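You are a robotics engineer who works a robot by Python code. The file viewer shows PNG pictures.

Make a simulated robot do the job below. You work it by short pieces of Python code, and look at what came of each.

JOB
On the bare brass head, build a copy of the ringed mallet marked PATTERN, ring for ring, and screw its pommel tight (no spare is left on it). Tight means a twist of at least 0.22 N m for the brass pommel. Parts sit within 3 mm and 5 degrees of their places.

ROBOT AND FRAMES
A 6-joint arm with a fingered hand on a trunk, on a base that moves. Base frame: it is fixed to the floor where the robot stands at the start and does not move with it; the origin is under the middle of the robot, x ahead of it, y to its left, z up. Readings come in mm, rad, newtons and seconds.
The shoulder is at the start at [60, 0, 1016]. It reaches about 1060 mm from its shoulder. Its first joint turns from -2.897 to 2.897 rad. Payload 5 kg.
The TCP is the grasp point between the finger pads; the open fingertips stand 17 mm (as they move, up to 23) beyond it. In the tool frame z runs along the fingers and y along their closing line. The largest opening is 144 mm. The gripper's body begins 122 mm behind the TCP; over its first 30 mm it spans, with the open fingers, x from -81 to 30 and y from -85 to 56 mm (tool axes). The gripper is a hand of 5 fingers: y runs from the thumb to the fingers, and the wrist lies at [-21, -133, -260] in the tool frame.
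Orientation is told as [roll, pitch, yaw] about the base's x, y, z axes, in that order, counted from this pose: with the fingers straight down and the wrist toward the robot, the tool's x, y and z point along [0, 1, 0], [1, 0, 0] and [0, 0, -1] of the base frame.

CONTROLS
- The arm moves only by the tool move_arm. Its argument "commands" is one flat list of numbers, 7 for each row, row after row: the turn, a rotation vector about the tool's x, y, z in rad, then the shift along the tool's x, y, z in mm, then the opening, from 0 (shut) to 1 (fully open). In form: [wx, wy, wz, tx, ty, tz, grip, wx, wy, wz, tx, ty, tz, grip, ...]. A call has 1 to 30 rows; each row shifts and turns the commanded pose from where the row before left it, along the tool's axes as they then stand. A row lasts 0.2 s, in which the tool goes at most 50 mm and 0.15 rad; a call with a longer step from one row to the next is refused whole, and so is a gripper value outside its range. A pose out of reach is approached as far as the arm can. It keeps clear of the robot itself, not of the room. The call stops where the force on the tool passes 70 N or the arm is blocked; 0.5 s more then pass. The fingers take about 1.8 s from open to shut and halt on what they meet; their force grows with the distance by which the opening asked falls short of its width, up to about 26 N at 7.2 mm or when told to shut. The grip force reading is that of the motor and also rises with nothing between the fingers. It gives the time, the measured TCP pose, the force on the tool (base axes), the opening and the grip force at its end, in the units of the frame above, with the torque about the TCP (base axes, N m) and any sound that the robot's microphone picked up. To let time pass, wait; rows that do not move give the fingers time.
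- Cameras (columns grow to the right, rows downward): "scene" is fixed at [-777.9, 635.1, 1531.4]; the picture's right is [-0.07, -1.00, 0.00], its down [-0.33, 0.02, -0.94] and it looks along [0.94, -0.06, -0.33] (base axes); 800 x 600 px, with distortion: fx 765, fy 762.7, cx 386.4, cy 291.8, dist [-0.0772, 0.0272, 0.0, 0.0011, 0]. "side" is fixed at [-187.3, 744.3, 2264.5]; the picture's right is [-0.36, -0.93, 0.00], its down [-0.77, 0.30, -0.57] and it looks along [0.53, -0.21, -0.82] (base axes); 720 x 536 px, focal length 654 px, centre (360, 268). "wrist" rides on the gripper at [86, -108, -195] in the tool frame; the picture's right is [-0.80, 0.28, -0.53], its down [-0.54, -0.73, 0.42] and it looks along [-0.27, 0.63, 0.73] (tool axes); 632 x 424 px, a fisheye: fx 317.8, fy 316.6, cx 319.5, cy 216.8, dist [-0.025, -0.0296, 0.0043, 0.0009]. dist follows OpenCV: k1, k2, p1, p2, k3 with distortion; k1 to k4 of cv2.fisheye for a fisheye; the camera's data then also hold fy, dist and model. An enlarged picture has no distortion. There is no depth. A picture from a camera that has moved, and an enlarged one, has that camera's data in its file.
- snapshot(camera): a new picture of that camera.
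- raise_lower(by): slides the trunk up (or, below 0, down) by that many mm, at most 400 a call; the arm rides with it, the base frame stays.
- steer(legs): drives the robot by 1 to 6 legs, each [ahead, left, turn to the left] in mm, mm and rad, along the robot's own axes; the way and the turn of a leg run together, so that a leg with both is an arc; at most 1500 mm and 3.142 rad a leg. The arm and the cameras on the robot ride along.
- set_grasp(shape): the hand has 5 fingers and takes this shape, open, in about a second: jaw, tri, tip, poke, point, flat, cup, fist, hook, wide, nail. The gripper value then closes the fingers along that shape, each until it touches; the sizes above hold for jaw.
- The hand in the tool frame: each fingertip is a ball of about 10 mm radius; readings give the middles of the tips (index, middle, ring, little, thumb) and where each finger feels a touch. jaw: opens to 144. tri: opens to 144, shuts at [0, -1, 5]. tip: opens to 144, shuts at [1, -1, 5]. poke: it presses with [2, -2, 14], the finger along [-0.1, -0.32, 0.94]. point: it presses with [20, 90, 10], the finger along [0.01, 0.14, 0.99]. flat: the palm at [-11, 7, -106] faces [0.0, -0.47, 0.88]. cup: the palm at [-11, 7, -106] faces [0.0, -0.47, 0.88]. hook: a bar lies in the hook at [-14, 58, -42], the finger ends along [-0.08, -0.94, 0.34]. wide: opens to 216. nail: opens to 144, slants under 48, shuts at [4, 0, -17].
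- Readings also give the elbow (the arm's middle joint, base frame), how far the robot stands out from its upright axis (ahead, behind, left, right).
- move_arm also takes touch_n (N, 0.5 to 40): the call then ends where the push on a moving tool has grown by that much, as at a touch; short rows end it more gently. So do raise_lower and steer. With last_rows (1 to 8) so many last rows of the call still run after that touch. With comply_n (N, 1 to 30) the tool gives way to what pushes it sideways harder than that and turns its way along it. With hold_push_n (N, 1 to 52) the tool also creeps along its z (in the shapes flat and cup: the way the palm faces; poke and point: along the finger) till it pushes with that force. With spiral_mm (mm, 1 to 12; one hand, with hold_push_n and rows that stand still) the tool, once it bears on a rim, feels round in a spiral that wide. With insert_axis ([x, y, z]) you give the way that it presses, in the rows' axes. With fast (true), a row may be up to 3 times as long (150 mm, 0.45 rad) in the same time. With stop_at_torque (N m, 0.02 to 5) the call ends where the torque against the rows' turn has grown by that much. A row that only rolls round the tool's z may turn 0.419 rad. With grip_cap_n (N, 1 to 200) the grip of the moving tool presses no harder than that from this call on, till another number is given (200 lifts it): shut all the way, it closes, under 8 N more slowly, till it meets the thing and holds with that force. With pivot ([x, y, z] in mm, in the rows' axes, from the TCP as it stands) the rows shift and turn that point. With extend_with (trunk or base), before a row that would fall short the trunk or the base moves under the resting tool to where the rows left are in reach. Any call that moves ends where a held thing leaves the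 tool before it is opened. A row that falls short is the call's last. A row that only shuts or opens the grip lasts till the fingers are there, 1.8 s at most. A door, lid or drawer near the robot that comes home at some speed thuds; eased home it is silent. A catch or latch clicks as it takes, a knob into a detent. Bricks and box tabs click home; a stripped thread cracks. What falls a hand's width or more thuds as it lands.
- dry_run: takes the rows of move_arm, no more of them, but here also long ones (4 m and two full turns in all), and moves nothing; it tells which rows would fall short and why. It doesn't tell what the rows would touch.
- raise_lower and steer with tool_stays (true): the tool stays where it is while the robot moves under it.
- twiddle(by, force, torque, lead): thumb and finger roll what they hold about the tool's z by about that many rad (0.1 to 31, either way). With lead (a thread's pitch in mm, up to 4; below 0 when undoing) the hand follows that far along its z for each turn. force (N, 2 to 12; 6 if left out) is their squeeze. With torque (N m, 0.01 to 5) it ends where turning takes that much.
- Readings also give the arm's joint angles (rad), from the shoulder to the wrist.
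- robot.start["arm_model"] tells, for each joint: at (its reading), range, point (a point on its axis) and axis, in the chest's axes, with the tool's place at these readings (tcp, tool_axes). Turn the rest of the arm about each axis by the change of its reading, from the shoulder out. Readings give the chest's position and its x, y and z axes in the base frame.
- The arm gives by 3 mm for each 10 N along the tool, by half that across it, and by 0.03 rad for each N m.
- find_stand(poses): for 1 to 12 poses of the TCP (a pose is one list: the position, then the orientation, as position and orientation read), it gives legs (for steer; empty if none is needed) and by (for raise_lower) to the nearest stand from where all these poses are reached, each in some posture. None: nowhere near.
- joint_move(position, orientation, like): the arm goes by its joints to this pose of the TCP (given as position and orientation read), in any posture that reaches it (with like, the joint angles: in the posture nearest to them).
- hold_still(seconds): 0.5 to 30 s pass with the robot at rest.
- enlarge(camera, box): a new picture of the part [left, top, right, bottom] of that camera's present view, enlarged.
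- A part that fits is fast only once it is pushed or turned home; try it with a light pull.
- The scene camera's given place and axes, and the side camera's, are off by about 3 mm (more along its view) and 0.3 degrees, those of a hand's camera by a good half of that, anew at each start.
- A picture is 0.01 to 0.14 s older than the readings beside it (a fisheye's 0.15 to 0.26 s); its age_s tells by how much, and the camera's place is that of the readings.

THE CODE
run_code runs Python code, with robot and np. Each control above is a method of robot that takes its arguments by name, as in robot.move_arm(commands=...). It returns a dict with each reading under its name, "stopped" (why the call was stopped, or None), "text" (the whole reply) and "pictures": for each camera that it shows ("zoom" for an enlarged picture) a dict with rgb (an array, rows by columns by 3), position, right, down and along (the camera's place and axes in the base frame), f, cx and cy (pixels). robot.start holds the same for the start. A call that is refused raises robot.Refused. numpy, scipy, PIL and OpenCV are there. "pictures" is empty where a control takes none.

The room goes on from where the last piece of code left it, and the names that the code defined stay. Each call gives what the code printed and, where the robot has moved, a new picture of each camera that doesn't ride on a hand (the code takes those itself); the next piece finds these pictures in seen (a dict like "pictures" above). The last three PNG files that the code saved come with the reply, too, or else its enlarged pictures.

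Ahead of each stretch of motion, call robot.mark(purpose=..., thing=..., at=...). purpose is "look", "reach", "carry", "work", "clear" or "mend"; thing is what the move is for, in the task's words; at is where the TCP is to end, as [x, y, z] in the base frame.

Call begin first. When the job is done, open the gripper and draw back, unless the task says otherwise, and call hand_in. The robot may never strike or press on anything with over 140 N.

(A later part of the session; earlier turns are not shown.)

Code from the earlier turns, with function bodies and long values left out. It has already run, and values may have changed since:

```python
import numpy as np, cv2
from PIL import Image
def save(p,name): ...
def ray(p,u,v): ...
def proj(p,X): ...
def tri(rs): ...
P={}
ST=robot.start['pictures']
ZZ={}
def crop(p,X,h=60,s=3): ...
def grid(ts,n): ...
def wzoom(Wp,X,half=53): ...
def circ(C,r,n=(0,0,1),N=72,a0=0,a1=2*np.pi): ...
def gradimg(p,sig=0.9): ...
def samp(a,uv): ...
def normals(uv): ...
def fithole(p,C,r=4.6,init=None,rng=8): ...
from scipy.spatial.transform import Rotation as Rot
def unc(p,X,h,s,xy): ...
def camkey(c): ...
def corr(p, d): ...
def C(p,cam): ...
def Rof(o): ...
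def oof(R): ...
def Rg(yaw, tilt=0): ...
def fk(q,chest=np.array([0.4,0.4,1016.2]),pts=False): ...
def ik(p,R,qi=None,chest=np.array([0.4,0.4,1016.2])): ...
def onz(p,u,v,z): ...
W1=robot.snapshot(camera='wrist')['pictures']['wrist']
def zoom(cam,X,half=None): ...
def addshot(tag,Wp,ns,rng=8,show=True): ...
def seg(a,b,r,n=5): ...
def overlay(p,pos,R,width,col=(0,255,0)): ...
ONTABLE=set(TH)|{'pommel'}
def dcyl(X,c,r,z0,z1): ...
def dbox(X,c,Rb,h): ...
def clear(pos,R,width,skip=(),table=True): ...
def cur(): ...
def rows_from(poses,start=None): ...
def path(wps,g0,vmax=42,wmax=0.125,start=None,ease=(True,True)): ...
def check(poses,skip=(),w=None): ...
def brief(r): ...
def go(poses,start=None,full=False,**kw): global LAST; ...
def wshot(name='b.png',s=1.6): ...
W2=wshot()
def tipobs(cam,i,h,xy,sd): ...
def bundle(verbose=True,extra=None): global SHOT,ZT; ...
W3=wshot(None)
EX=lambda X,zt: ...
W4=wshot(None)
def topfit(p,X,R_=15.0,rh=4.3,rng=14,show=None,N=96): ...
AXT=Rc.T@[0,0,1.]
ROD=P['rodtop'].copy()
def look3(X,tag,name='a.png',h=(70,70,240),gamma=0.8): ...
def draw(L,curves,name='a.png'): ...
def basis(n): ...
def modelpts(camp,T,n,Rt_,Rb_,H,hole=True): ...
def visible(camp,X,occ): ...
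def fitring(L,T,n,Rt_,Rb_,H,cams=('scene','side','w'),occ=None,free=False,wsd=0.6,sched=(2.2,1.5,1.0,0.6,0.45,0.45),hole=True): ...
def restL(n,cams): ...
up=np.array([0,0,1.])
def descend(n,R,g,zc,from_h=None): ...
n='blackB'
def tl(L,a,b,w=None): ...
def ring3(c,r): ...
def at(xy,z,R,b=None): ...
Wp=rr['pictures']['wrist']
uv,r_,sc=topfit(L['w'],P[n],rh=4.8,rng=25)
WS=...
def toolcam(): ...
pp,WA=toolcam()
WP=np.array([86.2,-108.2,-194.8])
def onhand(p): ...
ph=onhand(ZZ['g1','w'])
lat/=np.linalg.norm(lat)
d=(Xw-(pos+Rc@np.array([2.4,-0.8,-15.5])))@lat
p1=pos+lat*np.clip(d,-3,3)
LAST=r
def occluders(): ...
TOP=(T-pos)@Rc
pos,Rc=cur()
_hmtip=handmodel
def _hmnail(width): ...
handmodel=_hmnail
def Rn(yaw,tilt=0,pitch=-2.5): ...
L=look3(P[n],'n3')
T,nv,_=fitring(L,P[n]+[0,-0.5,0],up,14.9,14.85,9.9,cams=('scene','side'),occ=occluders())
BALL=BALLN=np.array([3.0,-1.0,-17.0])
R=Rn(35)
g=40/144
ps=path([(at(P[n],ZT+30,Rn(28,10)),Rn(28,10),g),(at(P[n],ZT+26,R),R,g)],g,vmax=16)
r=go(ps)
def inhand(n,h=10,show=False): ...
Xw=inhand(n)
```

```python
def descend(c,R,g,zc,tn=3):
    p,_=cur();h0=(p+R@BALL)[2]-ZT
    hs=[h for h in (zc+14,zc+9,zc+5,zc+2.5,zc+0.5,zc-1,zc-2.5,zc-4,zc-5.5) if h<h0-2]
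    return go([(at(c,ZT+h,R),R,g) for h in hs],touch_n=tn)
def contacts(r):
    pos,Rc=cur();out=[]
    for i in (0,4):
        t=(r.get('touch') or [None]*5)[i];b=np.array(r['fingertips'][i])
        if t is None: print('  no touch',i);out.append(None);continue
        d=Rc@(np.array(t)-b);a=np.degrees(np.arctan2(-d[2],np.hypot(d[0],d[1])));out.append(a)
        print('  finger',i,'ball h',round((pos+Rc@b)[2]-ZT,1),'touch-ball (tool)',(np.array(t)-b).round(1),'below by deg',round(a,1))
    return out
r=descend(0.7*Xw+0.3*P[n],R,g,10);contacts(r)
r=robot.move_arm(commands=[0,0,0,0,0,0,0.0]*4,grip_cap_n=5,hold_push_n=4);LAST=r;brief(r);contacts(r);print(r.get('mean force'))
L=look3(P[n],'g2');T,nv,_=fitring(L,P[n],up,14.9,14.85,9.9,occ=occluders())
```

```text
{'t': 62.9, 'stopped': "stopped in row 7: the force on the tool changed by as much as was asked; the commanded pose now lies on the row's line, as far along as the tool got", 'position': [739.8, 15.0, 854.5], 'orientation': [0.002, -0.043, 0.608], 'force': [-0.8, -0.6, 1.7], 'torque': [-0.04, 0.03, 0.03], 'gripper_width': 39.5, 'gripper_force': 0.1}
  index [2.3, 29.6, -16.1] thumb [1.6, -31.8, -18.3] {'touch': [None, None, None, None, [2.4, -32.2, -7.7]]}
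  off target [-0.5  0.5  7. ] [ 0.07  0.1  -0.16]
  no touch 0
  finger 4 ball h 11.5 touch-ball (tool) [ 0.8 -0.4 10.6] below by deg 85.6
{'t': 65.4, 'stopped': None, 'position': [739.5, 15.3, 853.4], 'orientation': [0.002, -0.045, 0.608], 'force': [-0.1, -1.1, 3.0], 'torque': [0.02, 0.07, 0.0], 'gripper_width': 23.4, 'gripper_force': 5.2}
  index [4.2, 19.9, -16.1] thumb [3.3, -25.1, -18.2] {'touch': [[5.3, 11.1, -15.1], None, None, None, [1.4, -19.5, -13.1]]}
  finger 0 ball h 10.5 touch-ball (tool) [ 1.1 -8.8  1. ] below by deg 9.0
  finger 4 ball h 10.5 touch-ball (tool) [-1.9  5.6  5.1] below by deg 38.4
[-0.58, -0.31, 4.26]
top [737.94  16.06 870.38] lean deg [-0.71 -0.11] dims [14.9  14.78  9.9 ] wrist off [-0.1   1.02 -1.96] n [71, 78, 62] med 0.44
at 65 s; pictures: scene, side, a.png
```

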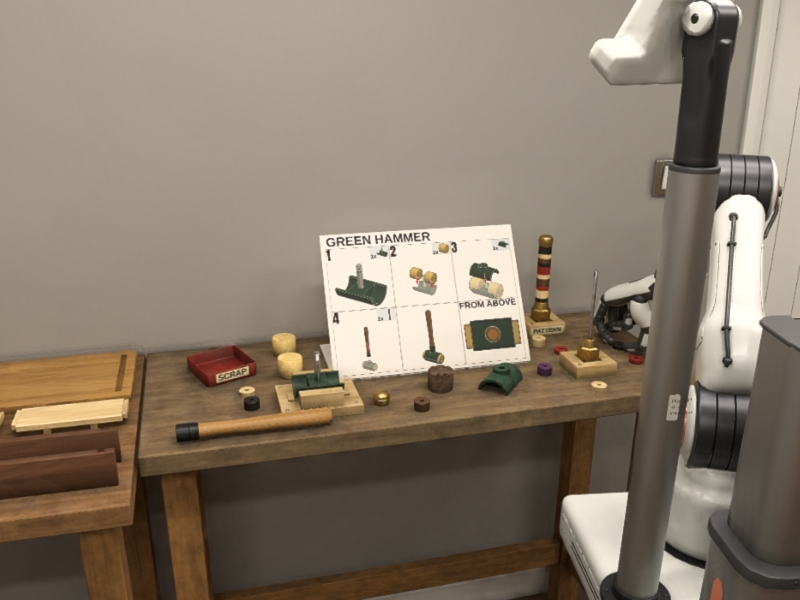

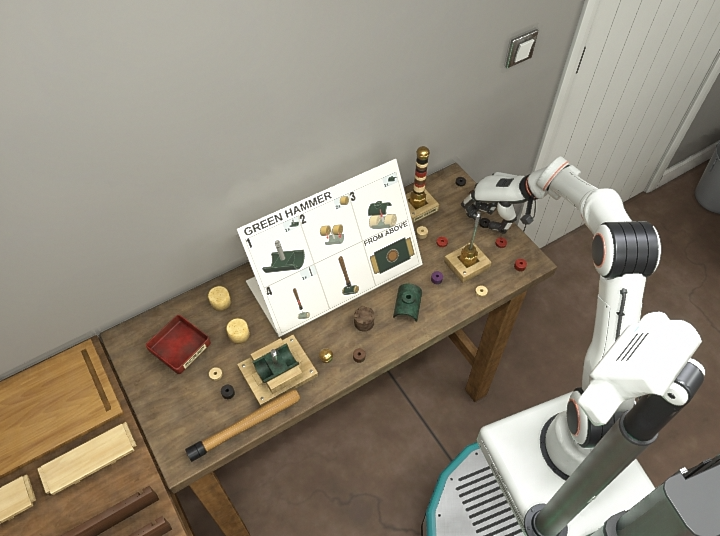

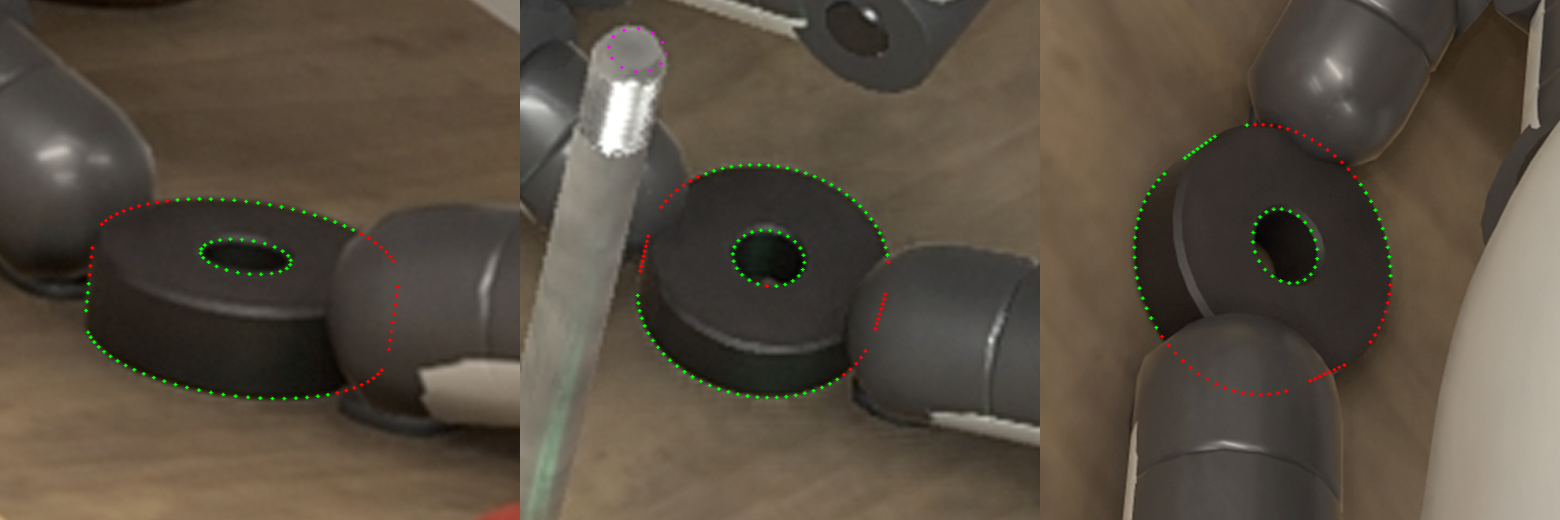

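```python
robot.mark(purpose='carry',thing='thin black ring (1st ring) onto the rod',at=[float(x) for x in ROD+[0,0,-100]])
pos,Rc=cur();TOP=(T-pos)@Rc
r=go([(pos+[0,0,5],Rc,0),(pos+[0,0,12],Rc,0)]);contacts(r)
pos,Rc=cur()
L=look3(pos+Rc@TOP,'g3');T,nv,_=fitring(L,pos+Rc@TOP,up,14.9,14.85,9.9,occ=occluders());print(TOP,(T-pos)@Rc)
```

```text
{'t': 66.1, 'stopped': None, 'position': [739.0, 16.0, 865.2], 'orientation': [0.0, -0.046, 0.61], 'force': [0.8, 0.1, -0.1], 'torque': [-0.07, -0.02, -0.01], 'gripper_width': 22.8, 'gripper_force': 4.9}
  index [4.2, 19.9, -16.1] thumb [3.3, -25.1, -18.2] {'touch': [[4.6, 12.0, -16.3], None, None, None, [1.5, -16.6, -16.4]]}
  off target [-0.5  0.7 -0.2] [-0.06 -0.11  0.11]
  finger 0 ball h 22.3 touch-ball (tool) [ 0.4 -7.9 -0.2] below by deg 1.2
  finger 4 ball h 22.3 touch-ball (tool) [-1.8  8.5  1.8] below by deg 9.1
top [737.42  16.33 880.75] lean deg [-1.37 -1.13] dims [14.9  14.75  9.9 ] wrist off [-0.02  0.66 -2.33] n [72, 78, 61] med 0.43
[  1.54575672  -0.07940015 -16.9993766 ] [  1.17661776  -0.38426861 -15.58090108]
at 66 s; pictures: scene, side, a.png
```

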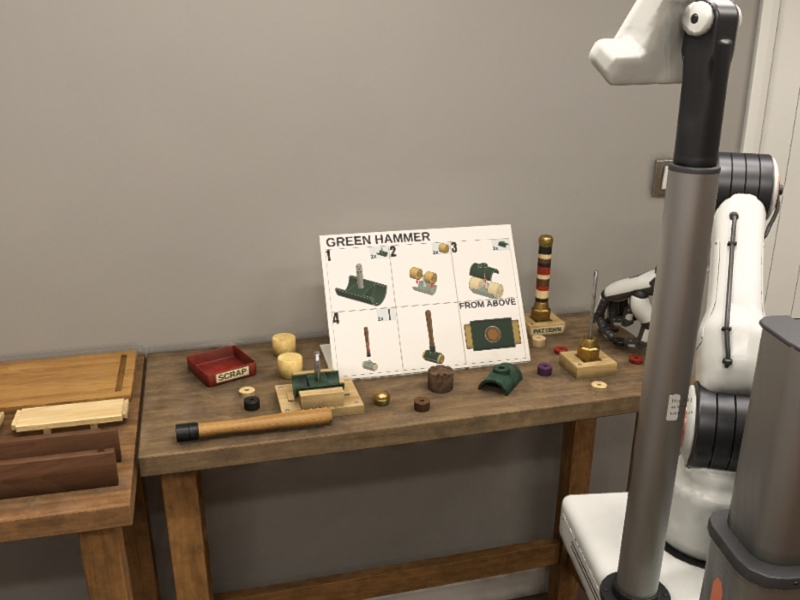

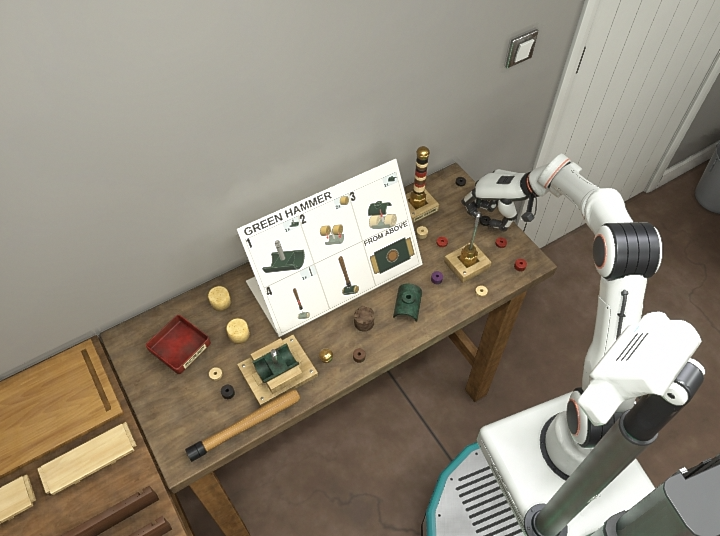

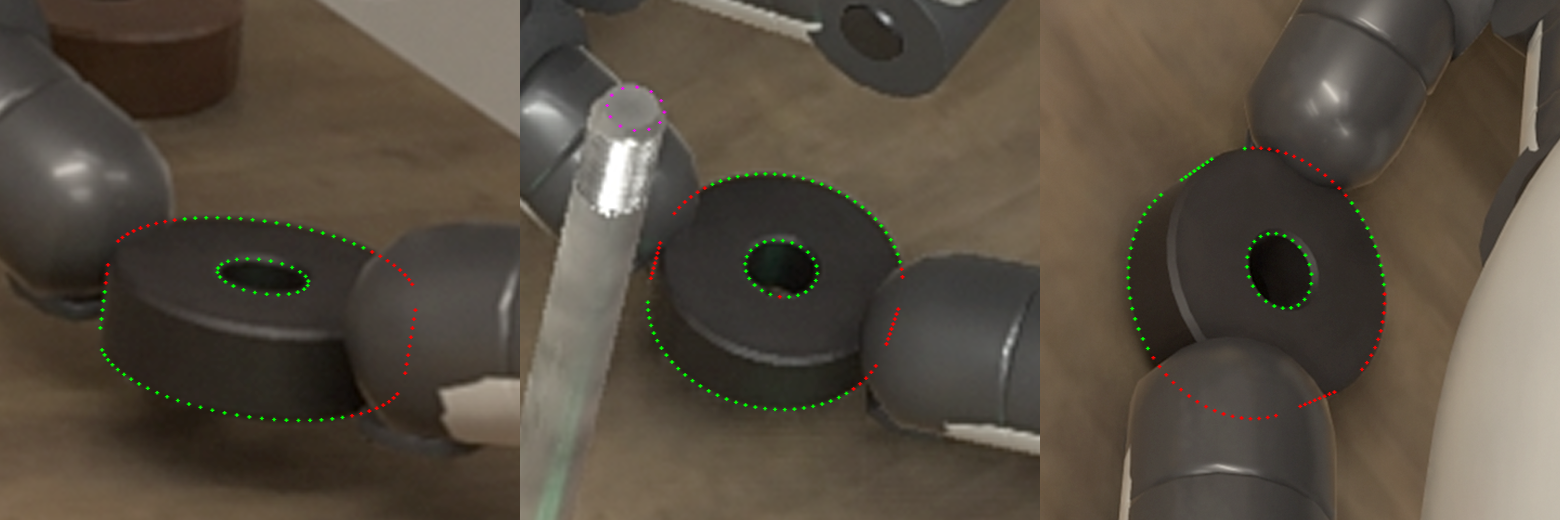

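```python
a=ZZ['g3','w']
r=robot.hold_still(seconds=1.5);LAST=r;brief(r);contacts(r)
L=look3(pos+Rc@TOP,'g4');T4,nv4,_=fitring(L,T,nv,14.9,14.85,9.9,occ=occluders());print(T4-T)
b=ZZ['g4','w'];print(a['cx'],a['cy'],b['cx'],b['cy'])
```

```text
{'t': 67.6, 'stopped': None, 'position': [739.0, 16.1, 865.1], 'orientation': [0.001, -0.043, 0.609], 'force': [0.1, 0.5, -0.3], 'torque': [0.0, 0.05, 0.02], 'gripper_width': 22.8, 'gripper_force': 5.6}
  index [4.2, 19.9, -16.1] thumb [3.3, -25.1, -18.2] {'touch': [[4.6, 12.6, -16.1], None, None, None, [2.3, -16.0, -15.9]]}
  finger 0 ball h 22.1 touch-ball (tool) [ 0.4 -7.3  0. ] below by deg 2.5
  finger 4 ball h 22.3 touch-ball (tool) [-1.   9.1  2.3] below by deg 11.7
top [737.3   16.41 880.73] lean deg [-1.39 -1.06] dims [14.9  14.76  9.9 ] wrist off [ 0.06  0.71 -2.42] n [72, 77, 61] med 0.42
[-0.12564106  0.07962404 -0.01871798]
282.5 -15.6 282.5 -15.6
at 68 s; pictures: scene, side, a.png
```

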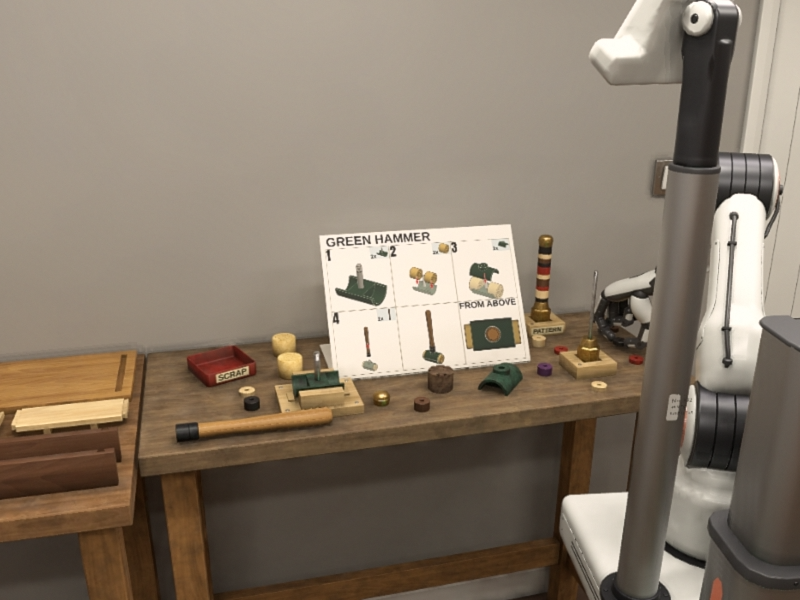

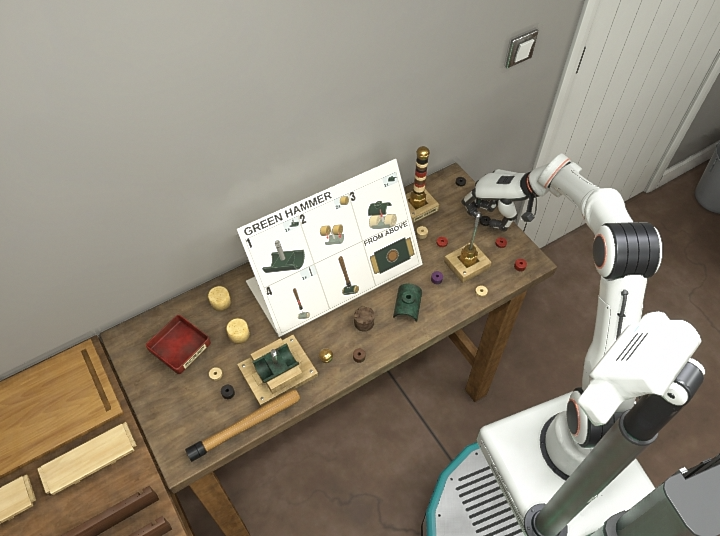

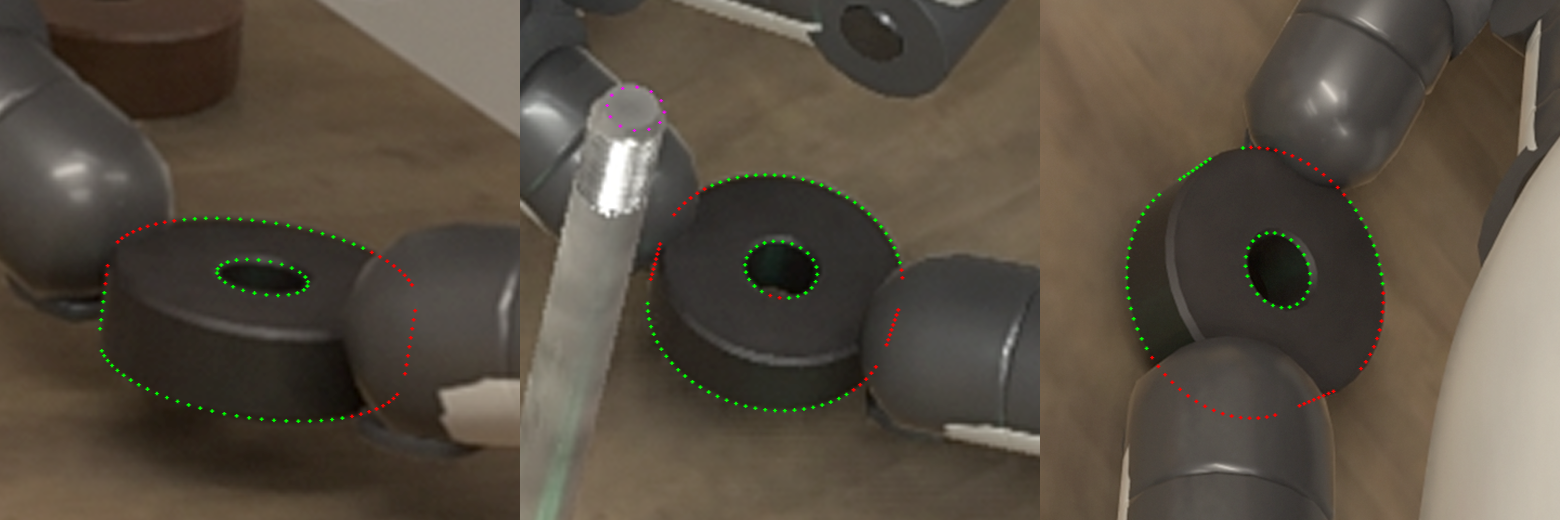

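```python
RODREF=P['rodtop'].copy()
REF={c:ZZ['rodtop',c] for c in ('scene','side')}
def rodtop(show=False):
    global ROD
    A=[];b=[];ts=[]
    for c in ('scene','side'):
        p0=C(REF[c],c);p1=C(zoom(c,RODREF),c)
        def patch(p,d,h=26):
            u,v=proj(p,RODREF)[0]+d;s=p['f']/p0['f']
            M=np.array([[s,0,u-h*s],[0,s,v-h*s]]);return cv2.warpAffine(np.asarray(p['rgb']).astype(np.float32),M,(2*h,2*h+20),flags=cv2.INTER_CUBIC|cv2.WARP_INVERSE_MAP)
        I0=patch(p0,np.zeros(2));m=np.zeros(I0.shape[:2],np.uint8)
        pts=np.vstack([circ(RODREF+[0,0,0.3],3.3,N=16),circ(RODREF-[0,0,2],4.2,N=16),circ(RODREF-[0,0,10],4.2,N=16)])
        q=proj(p0,pts)-proj(p0,RODREF)[0]+26;cv2.fillConvexPoly(m,cv2.convexHull(np.round(q).astype(np.int32)),1);m=m>0
        def sc(d):
            I=patch(p1,d);x=I0[m].mean(1);y=I[m].mean(1);return np.corrcoef(x,y)[0,1]
        g=[np.array([i,j],float) for i in range(-9,10) for j in range(-8,9)];d=max(g,key=sc)
        d=max([d+[i,j] for i in np.arange(-1,1.1,.2) for j in np.arange(-1,1.1,.2)],key=sc)
        J=np.stack([proj(p1,RODREF+e)[0]-proj(p1,RODREF)[0] for e in np.eye(3)[:2]],1);A.append(J);b.append(d)
        ts+=[I0,patch(p1,d)];print('  rod',c,d.round(1),round(sc(d),2),end='')
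    x=np.linalg.lstsq(np.vstack(A),np.concatenate(b),rcond=None);print('  shift',x[0].round(2),'res',np.sqrt(x[1]).round(2))
    if show: Image.fromarray(cv2.resize(np.clip(np.hstack(ts),0,255).astype(np.uint8),None,fx=4,fy=4)).save('c.png')
    return RODREF+[*x[0],0]
ROD=rodtop(True);print(ROD)
```

```text
rod scene [-1.6 -0.4] 0.98  rod side [-1.4 -0.4] 0.95  shift [0.4  0.41] res [0.07]
[ 632.60514844  123.5029917  1076.15449461]
at 68 s; pictures: c.png
```

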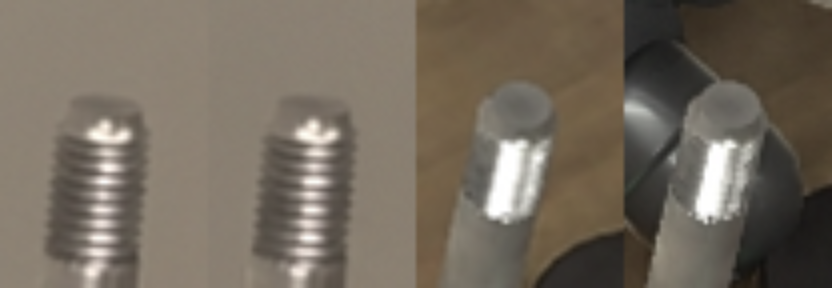

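```python
BIAS=np.radians([-0.8,0.1])
def debias(nv):
    v=np.array([nv[0]/nv[2]-BIAS[0],nv[1]/nv[2]-BIAS[1],1]);return v/np.linalg.norm(v)
def level(R,axt):
    a=R@axt;w=np.cross(a,up);return Rot.from_rotvec(w/max(np.linalg.norm(w),1e-9)*np.arccos(np.clip(a[2],-1,1))).as_matrix()@R
def yawed(R,d): return Rot.from_euler('z',np.radians(d)).as_matrix()@R
def hover(H,tag,gap=7):
    global T,nv,pos,Rc,L
    pos,Rc=cur();X=pos+Rc@TOP
    L=look3(X-[0,0,H/2+3],tag);T,nv,_=fitring(L,X,Rc@AXT,14.9,14.8,H-0.1,occ=occluders(),wsd=1.0)
    nv=debias(nv);off=ROD-(T-H*nv);print('rod - ring bottom',off.round(2));return off
pos,Rc=cur();TOP=(T4-pos)@Rc;AXT=Rc.T@debias(nv4);ONTABLE.discard(n)
Rr=level(yawed(Rc,-10),AXT);tgt=ROD+[0,0,7+10]-Rr@TOP
ps=path([(pos+[-4,3,90],Rc,0),(np.array([700,55,tgt[2]+2]),yawed(Rc,-6),0),(tgt,Rr,0)],0,vmax=34)
check(ps,w=24)
r=go(ps);contacts(r)
off=hover(10,'h')
```

```text
12 rows; clear [(12.5, 'rod'), (21.6, 'redthinA'), (32.7, 'table'), (55.9, 'brownthin'), (68.4, 'pblock')] max dq 0.1 ikerr 0.0 min|q6| 0.89 q [ 0.14 -0.1   0.    1.86  0.19  0.99 -1.06]
{'t': 70.8, 'stopped': None, 'position': [634.5, 122.1, 1077.3], 'orientation': [-0.01, -0.025, 0.438], 'force': [0.5, -0.2, 0.1], 'torque': [0.0, -0.01, -0.01], 'gripper_width': 22.8, 'gripper_force': 4.6}
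  index [4.2, 19.9, -16.1] thumb [3.3, -25.1, -18.2] {'touch': [[5.2, 11.8, -15.6], None, None, None, [2.0, -16.0, -16.3]]}
  off target [ 0.5 -0.5 -0.2] [ 0.04 -0.11  0.18]
  finger 0 ball h 233.9 touch-ball (tool) [ 1.  -8.1  0.5] below by deg 5.0
  finger 4 ball h 234.9 touch-ball (tool) [-1.3  9.1  1.9] below by deg 10.2
top [ 632.24  124.13 1092.84] lean deg [-0.71  0.54] dims [14.9  14.63  9.9 ] wrist off [ 0.06  0.66 -0.35] n [63, 79, 60] med 0.46
rod - ring bottom [ 0.38 -0.55 -6.69]
at 71 s; pictures: scene, side, a.png
```

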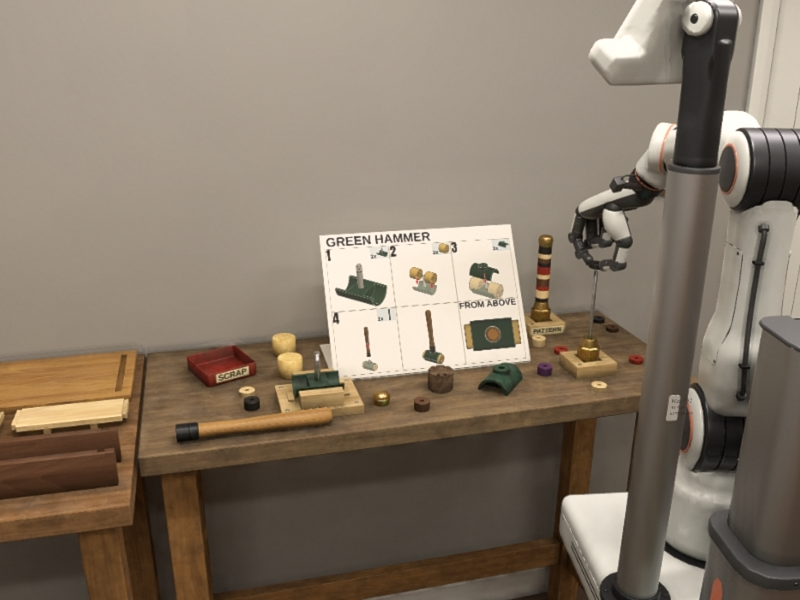

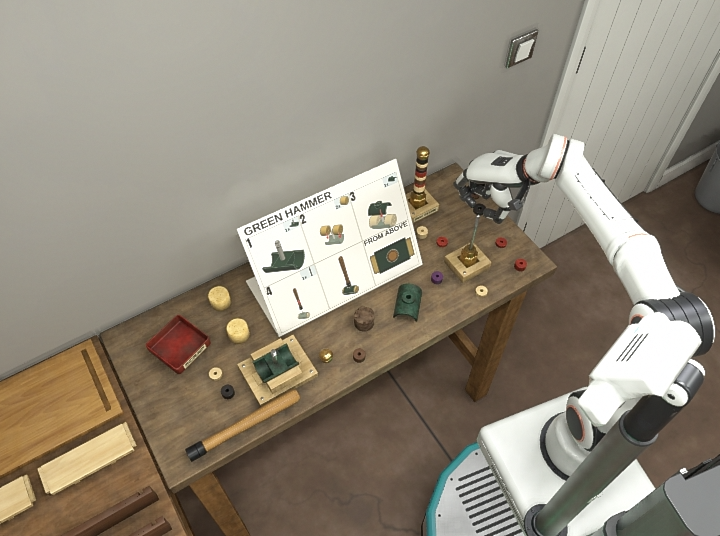

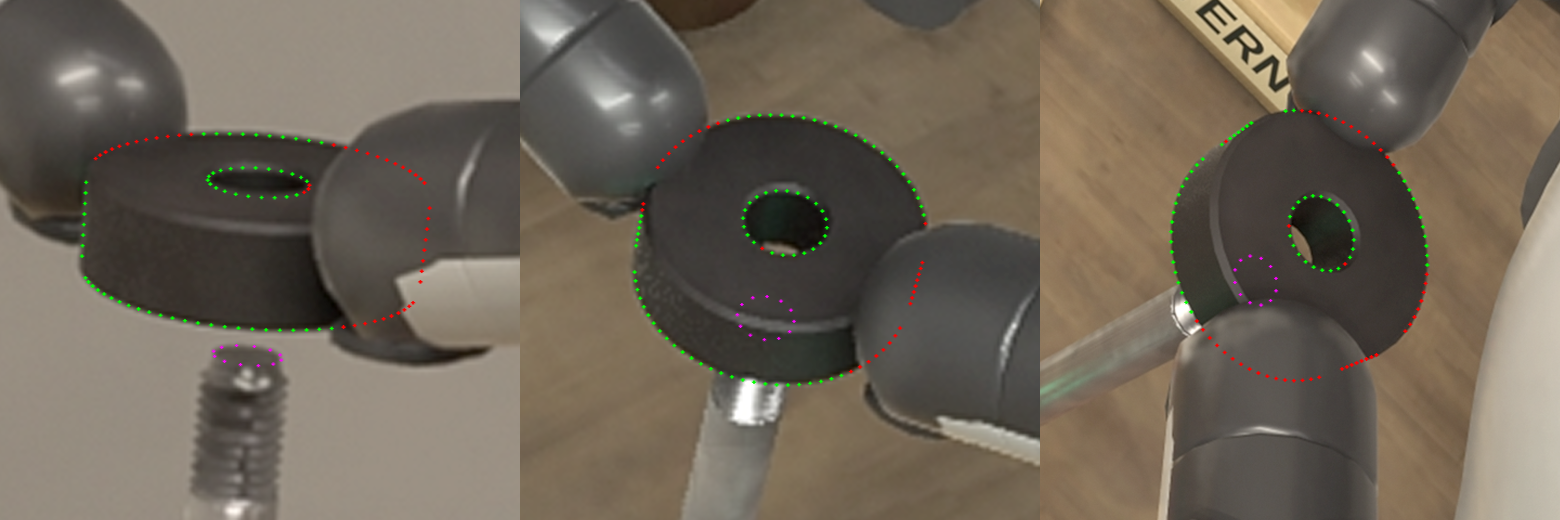

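```python
def thread(off,H,extra=10,tn=4):
    pos,Rc=cur();p1=pos+[off[0],off[1],0];gap=-off[2]
    zs=[z for z in (gap-4,gap-1.5,gap+1,gap+3.5) if z>0.5]+list(np.arange(gap+8,gap+H+extra+0.1,4.9))
    zs[-1]=gap+H+extra
    return go([(p1+[0,0,-z],Rc,0) for z in zs],touch_n=tn)
r=thread(off,10);contacts(r)
def slide(dz,tilt,span=45,step=12):
    """down the rod by dz, the hand leaning by tilt about the pinch line over the first span mm"""
    pos,Rc=cur();f=np.array(LAST['fingertips']);b=(f[0]+f[4])/2;B=pos+Rc@b
    axis=Rc[:,1]*[1,1,0];axis/=np.linalg.norm(axis);out=[]
    for z in np.linspace(0,dz,int(np.ceil(dz/step))+1)[1:]:
        R=Rot.from_rotvec(axis*np.radians(tilt)*min(1,z/span)).as_matrix()@Rc
        out.append((B-[0,0,z]-R@b,R,0))
    return out
if r['stopped'] is None:
    ps=slide(48,22,48,8);check(ps,w=24)
    r=go(ps,touch_n=5);contacts(r)
pos,Rc=cur();X=pos+Rc@TOP;X[:2]=ROD[:2]
L=look3(X,'h2');T,nv,_=fitring(L,X,up,14.9,14.8,9.9,occ=occluders(),hole=False);print(T-ROD,(T-pos)@Rc)
save(zoom('scene',X+[0,0,30]),'b.png')
```

```text
{'t': 72.7, 'stopped': "stopped in row 7: the force on the tool changed by as much as was asked; the commanded pose now lies on the row's line, as far along as the tool got", 'position': [634.0, 120.2, 1064.9], 'orientation': [-0.01, -0.025, 0.438], 'force': [0.4, 0.2, -0.2], 'torque': [0.0, -0.01, -0.01], 'gripper_width': 19.7, 'gripper_force': 5.2}
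  index [4.0, 19.0, -15.4] thumb [4.1, -23.6, -18.2] {'touch': [[0.0, 12.6, -7.2], None, None, None, [0.8, -15.6, -7.8]]}
  off target [-0.9 -1.4 14.3] [0. 0. 0.]
  finger 0 ball h 220.8 touch-ball (tool) [-4.  -6.4  8.2] below by deg 48.3
  finger 4 ball h 222.5 touch-ball (tool) [-3.3  8.  10.4] below by deg 48.7
top [ 634.07  123.94 1080.49] lean deg [11.98 -0.04] dims [14.9 14.8  9.9] wrist off [-0.77  1.35 -0.01] n [28, 34, 26] med 0.54
[1.4684762  0.43947979 4.33438838] [  3.20237033   2.04313035 -15.57546882]
at 73 s; pictures: scene, side, a.png, b.png
```

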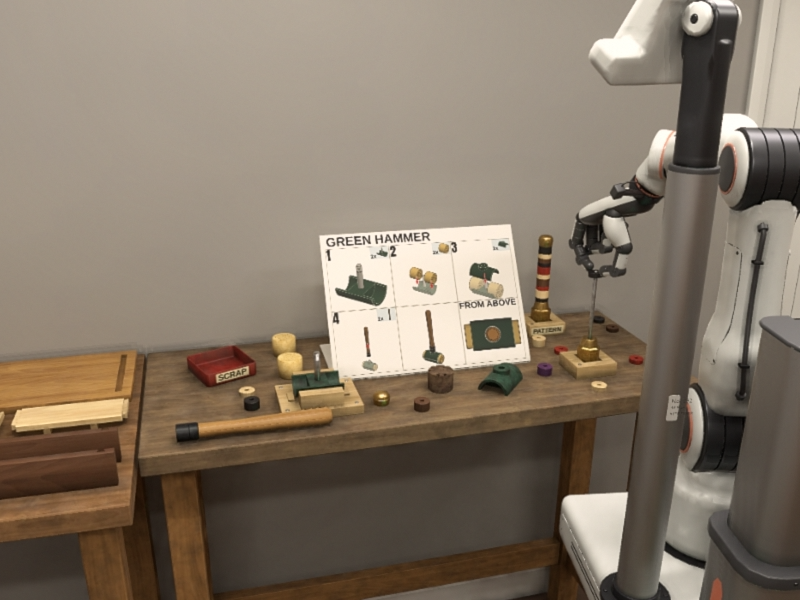

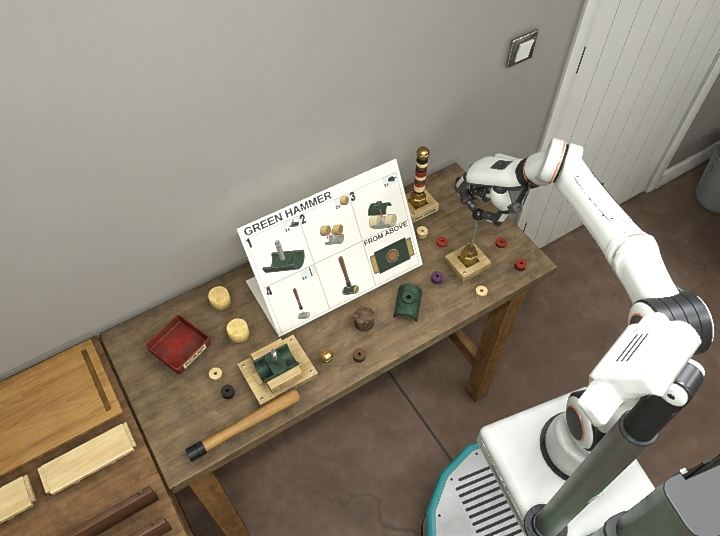

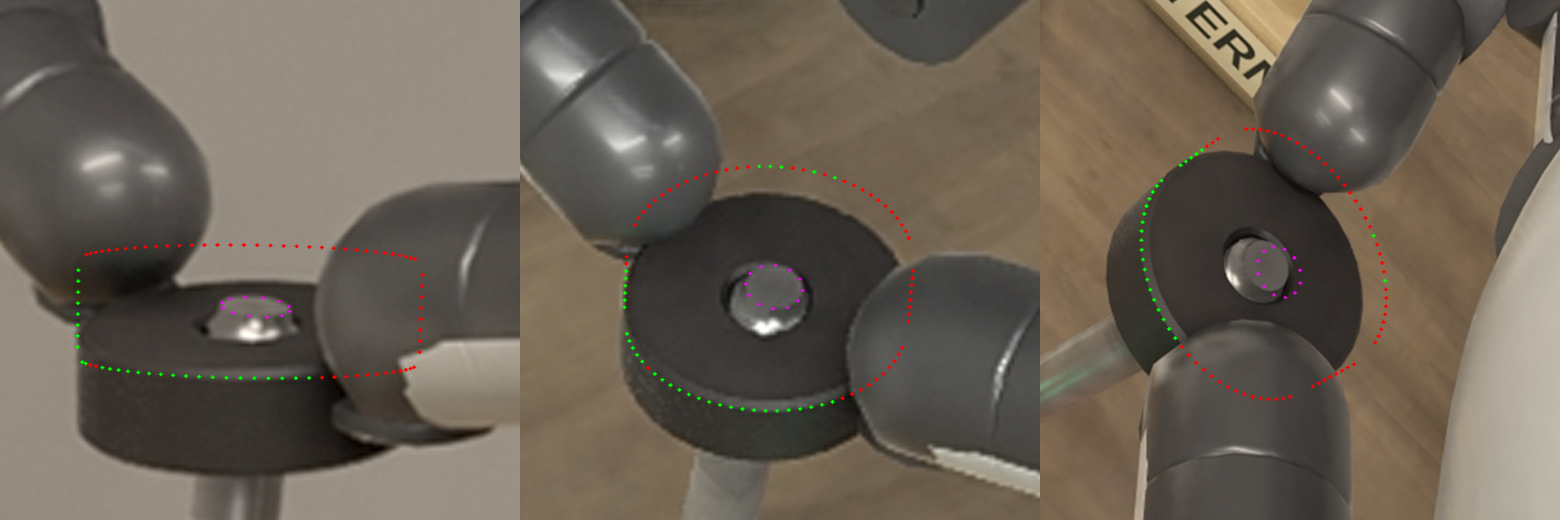

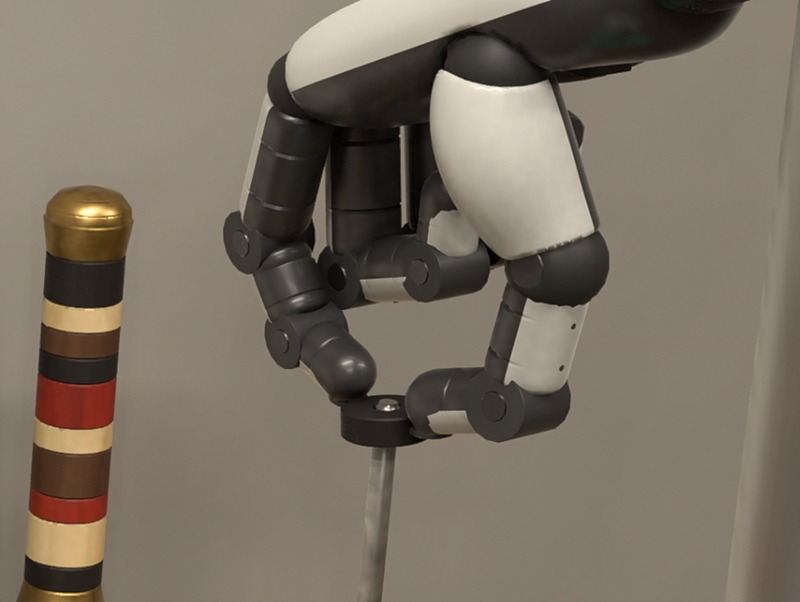

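```python
M=L['wM'];uv=(np.array([216,264.])-M[:,2])/M[0,0]
Xr=onz(onhand(ZZ['h2','w']),*uv,ROD[2]);print('rod top by wrist',Xr.round(1),'tool',((Xr-pos)@Rc).round(1),'by fixed cams',((ROD-pos)@Rc).round(1))
def slide(dz,tilt,b,span=45,step=12,z0=0):
    """down the rod by dz, the hand leaning by tilt about the pinch line through b (tool frame)"""
    pos,Rc=cur();b=np.array(b,float);B=pos+Rc@b
    axis=Rc[:,1]*[1,1,0];axis/=np.linalg.norm(axis);out=[]
    zs=np.linspace(0,dz,int(np.ceil(dz/step))+1)[1:]
    for z in zs:
        R=Rot.from_rotvec(axis*np.radians(tilt)*np.clip((z-z0)/span,0,1)).as_matrix()@Rc
        out.append((B-[0,0,z]-R@b,R,0))
    return out
b=((Xr-pos)@Rc+(ROD-pos)@Rc)/2;b[2]=-7.5;print(b)
ps=slide(60,22,b,span=54,step=6,z0=6);check(ps,w=24)
r=go(ps);contacts(r)
pos,Rc=cur();X=pos+Rc@b+[0,0,2];X[:2]=ROD[:2]
L=look3(X,'h2');T,nv,_=fitring(L,X,up,14.9,14.8,9.9,occ=occluders(),hole=False,sched=(4,3,2,1.2,.7,.5));print(T-ROD,(T-pos)@Rc)
save(zoom('scene',X+[0,0,0],half=80),'b.png')
```

```text
rod top by wrist [ 630.9  126.1 1076.2] tool [  6.5  -0.1 -11.3] by fixed cams [  3.5   0.4 -11.3]
[ 4.99833172  0.17997884 -7.5       ]
10 rows; clear [(6.4, 'rod'), (78.3, 'stack'), (94.0, 'head'), (119.9, 'board'), (122.5, 'block')] max dq 0.04 ikerr 0.0 min|q6| 0.95 q [ 0.31  0.12  0.    1.87  0.52  1.19 -1.36]
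{'t': 75.2, 'stopped': None, 'position': [632.2, 123.0, 1001.9], 'orientation': [0.374, -0.027, 0.428], 'force': [1.3, -0.7, -0.9], 'torque': [-0.03, -0.01, 0.0], 'gripper_width': 19.7, 'gripper_force': 4.9}
  index [4.0, 19.0, -15.4] thumb [4.1, -23.6, -18.2] {'touch': [[-0.8, 12.5, -6.6], None, None, None, [0.7, -15.9, -6.7]]}
  off target [-0.5 -0.1 -1.6] [ 0.09 -0.2  -0.04]
  finger 0 ball h 158.3 touch-ball (tool) [-4.8 -6.5  8.8] below by deg 57.9
  finger 4 ball h 159.8 touch-ball (tool) [-3.4  7.7 11.5] below by deg 55.4
top [ 632.93  123.78 1011.8 ] lean deg [ 1.96 -0.07] dims [14.9  14.79  9.9 ] wrist off [-0.97  1.06  0.05] n [49, 50, 50] med 0.32
[  0.32674689   0.27797763 -64.34974135] [ 3.9861695   1.25705459 -9.04322882]
at 75 s; pictures: scene, side, a.png, b.png
```

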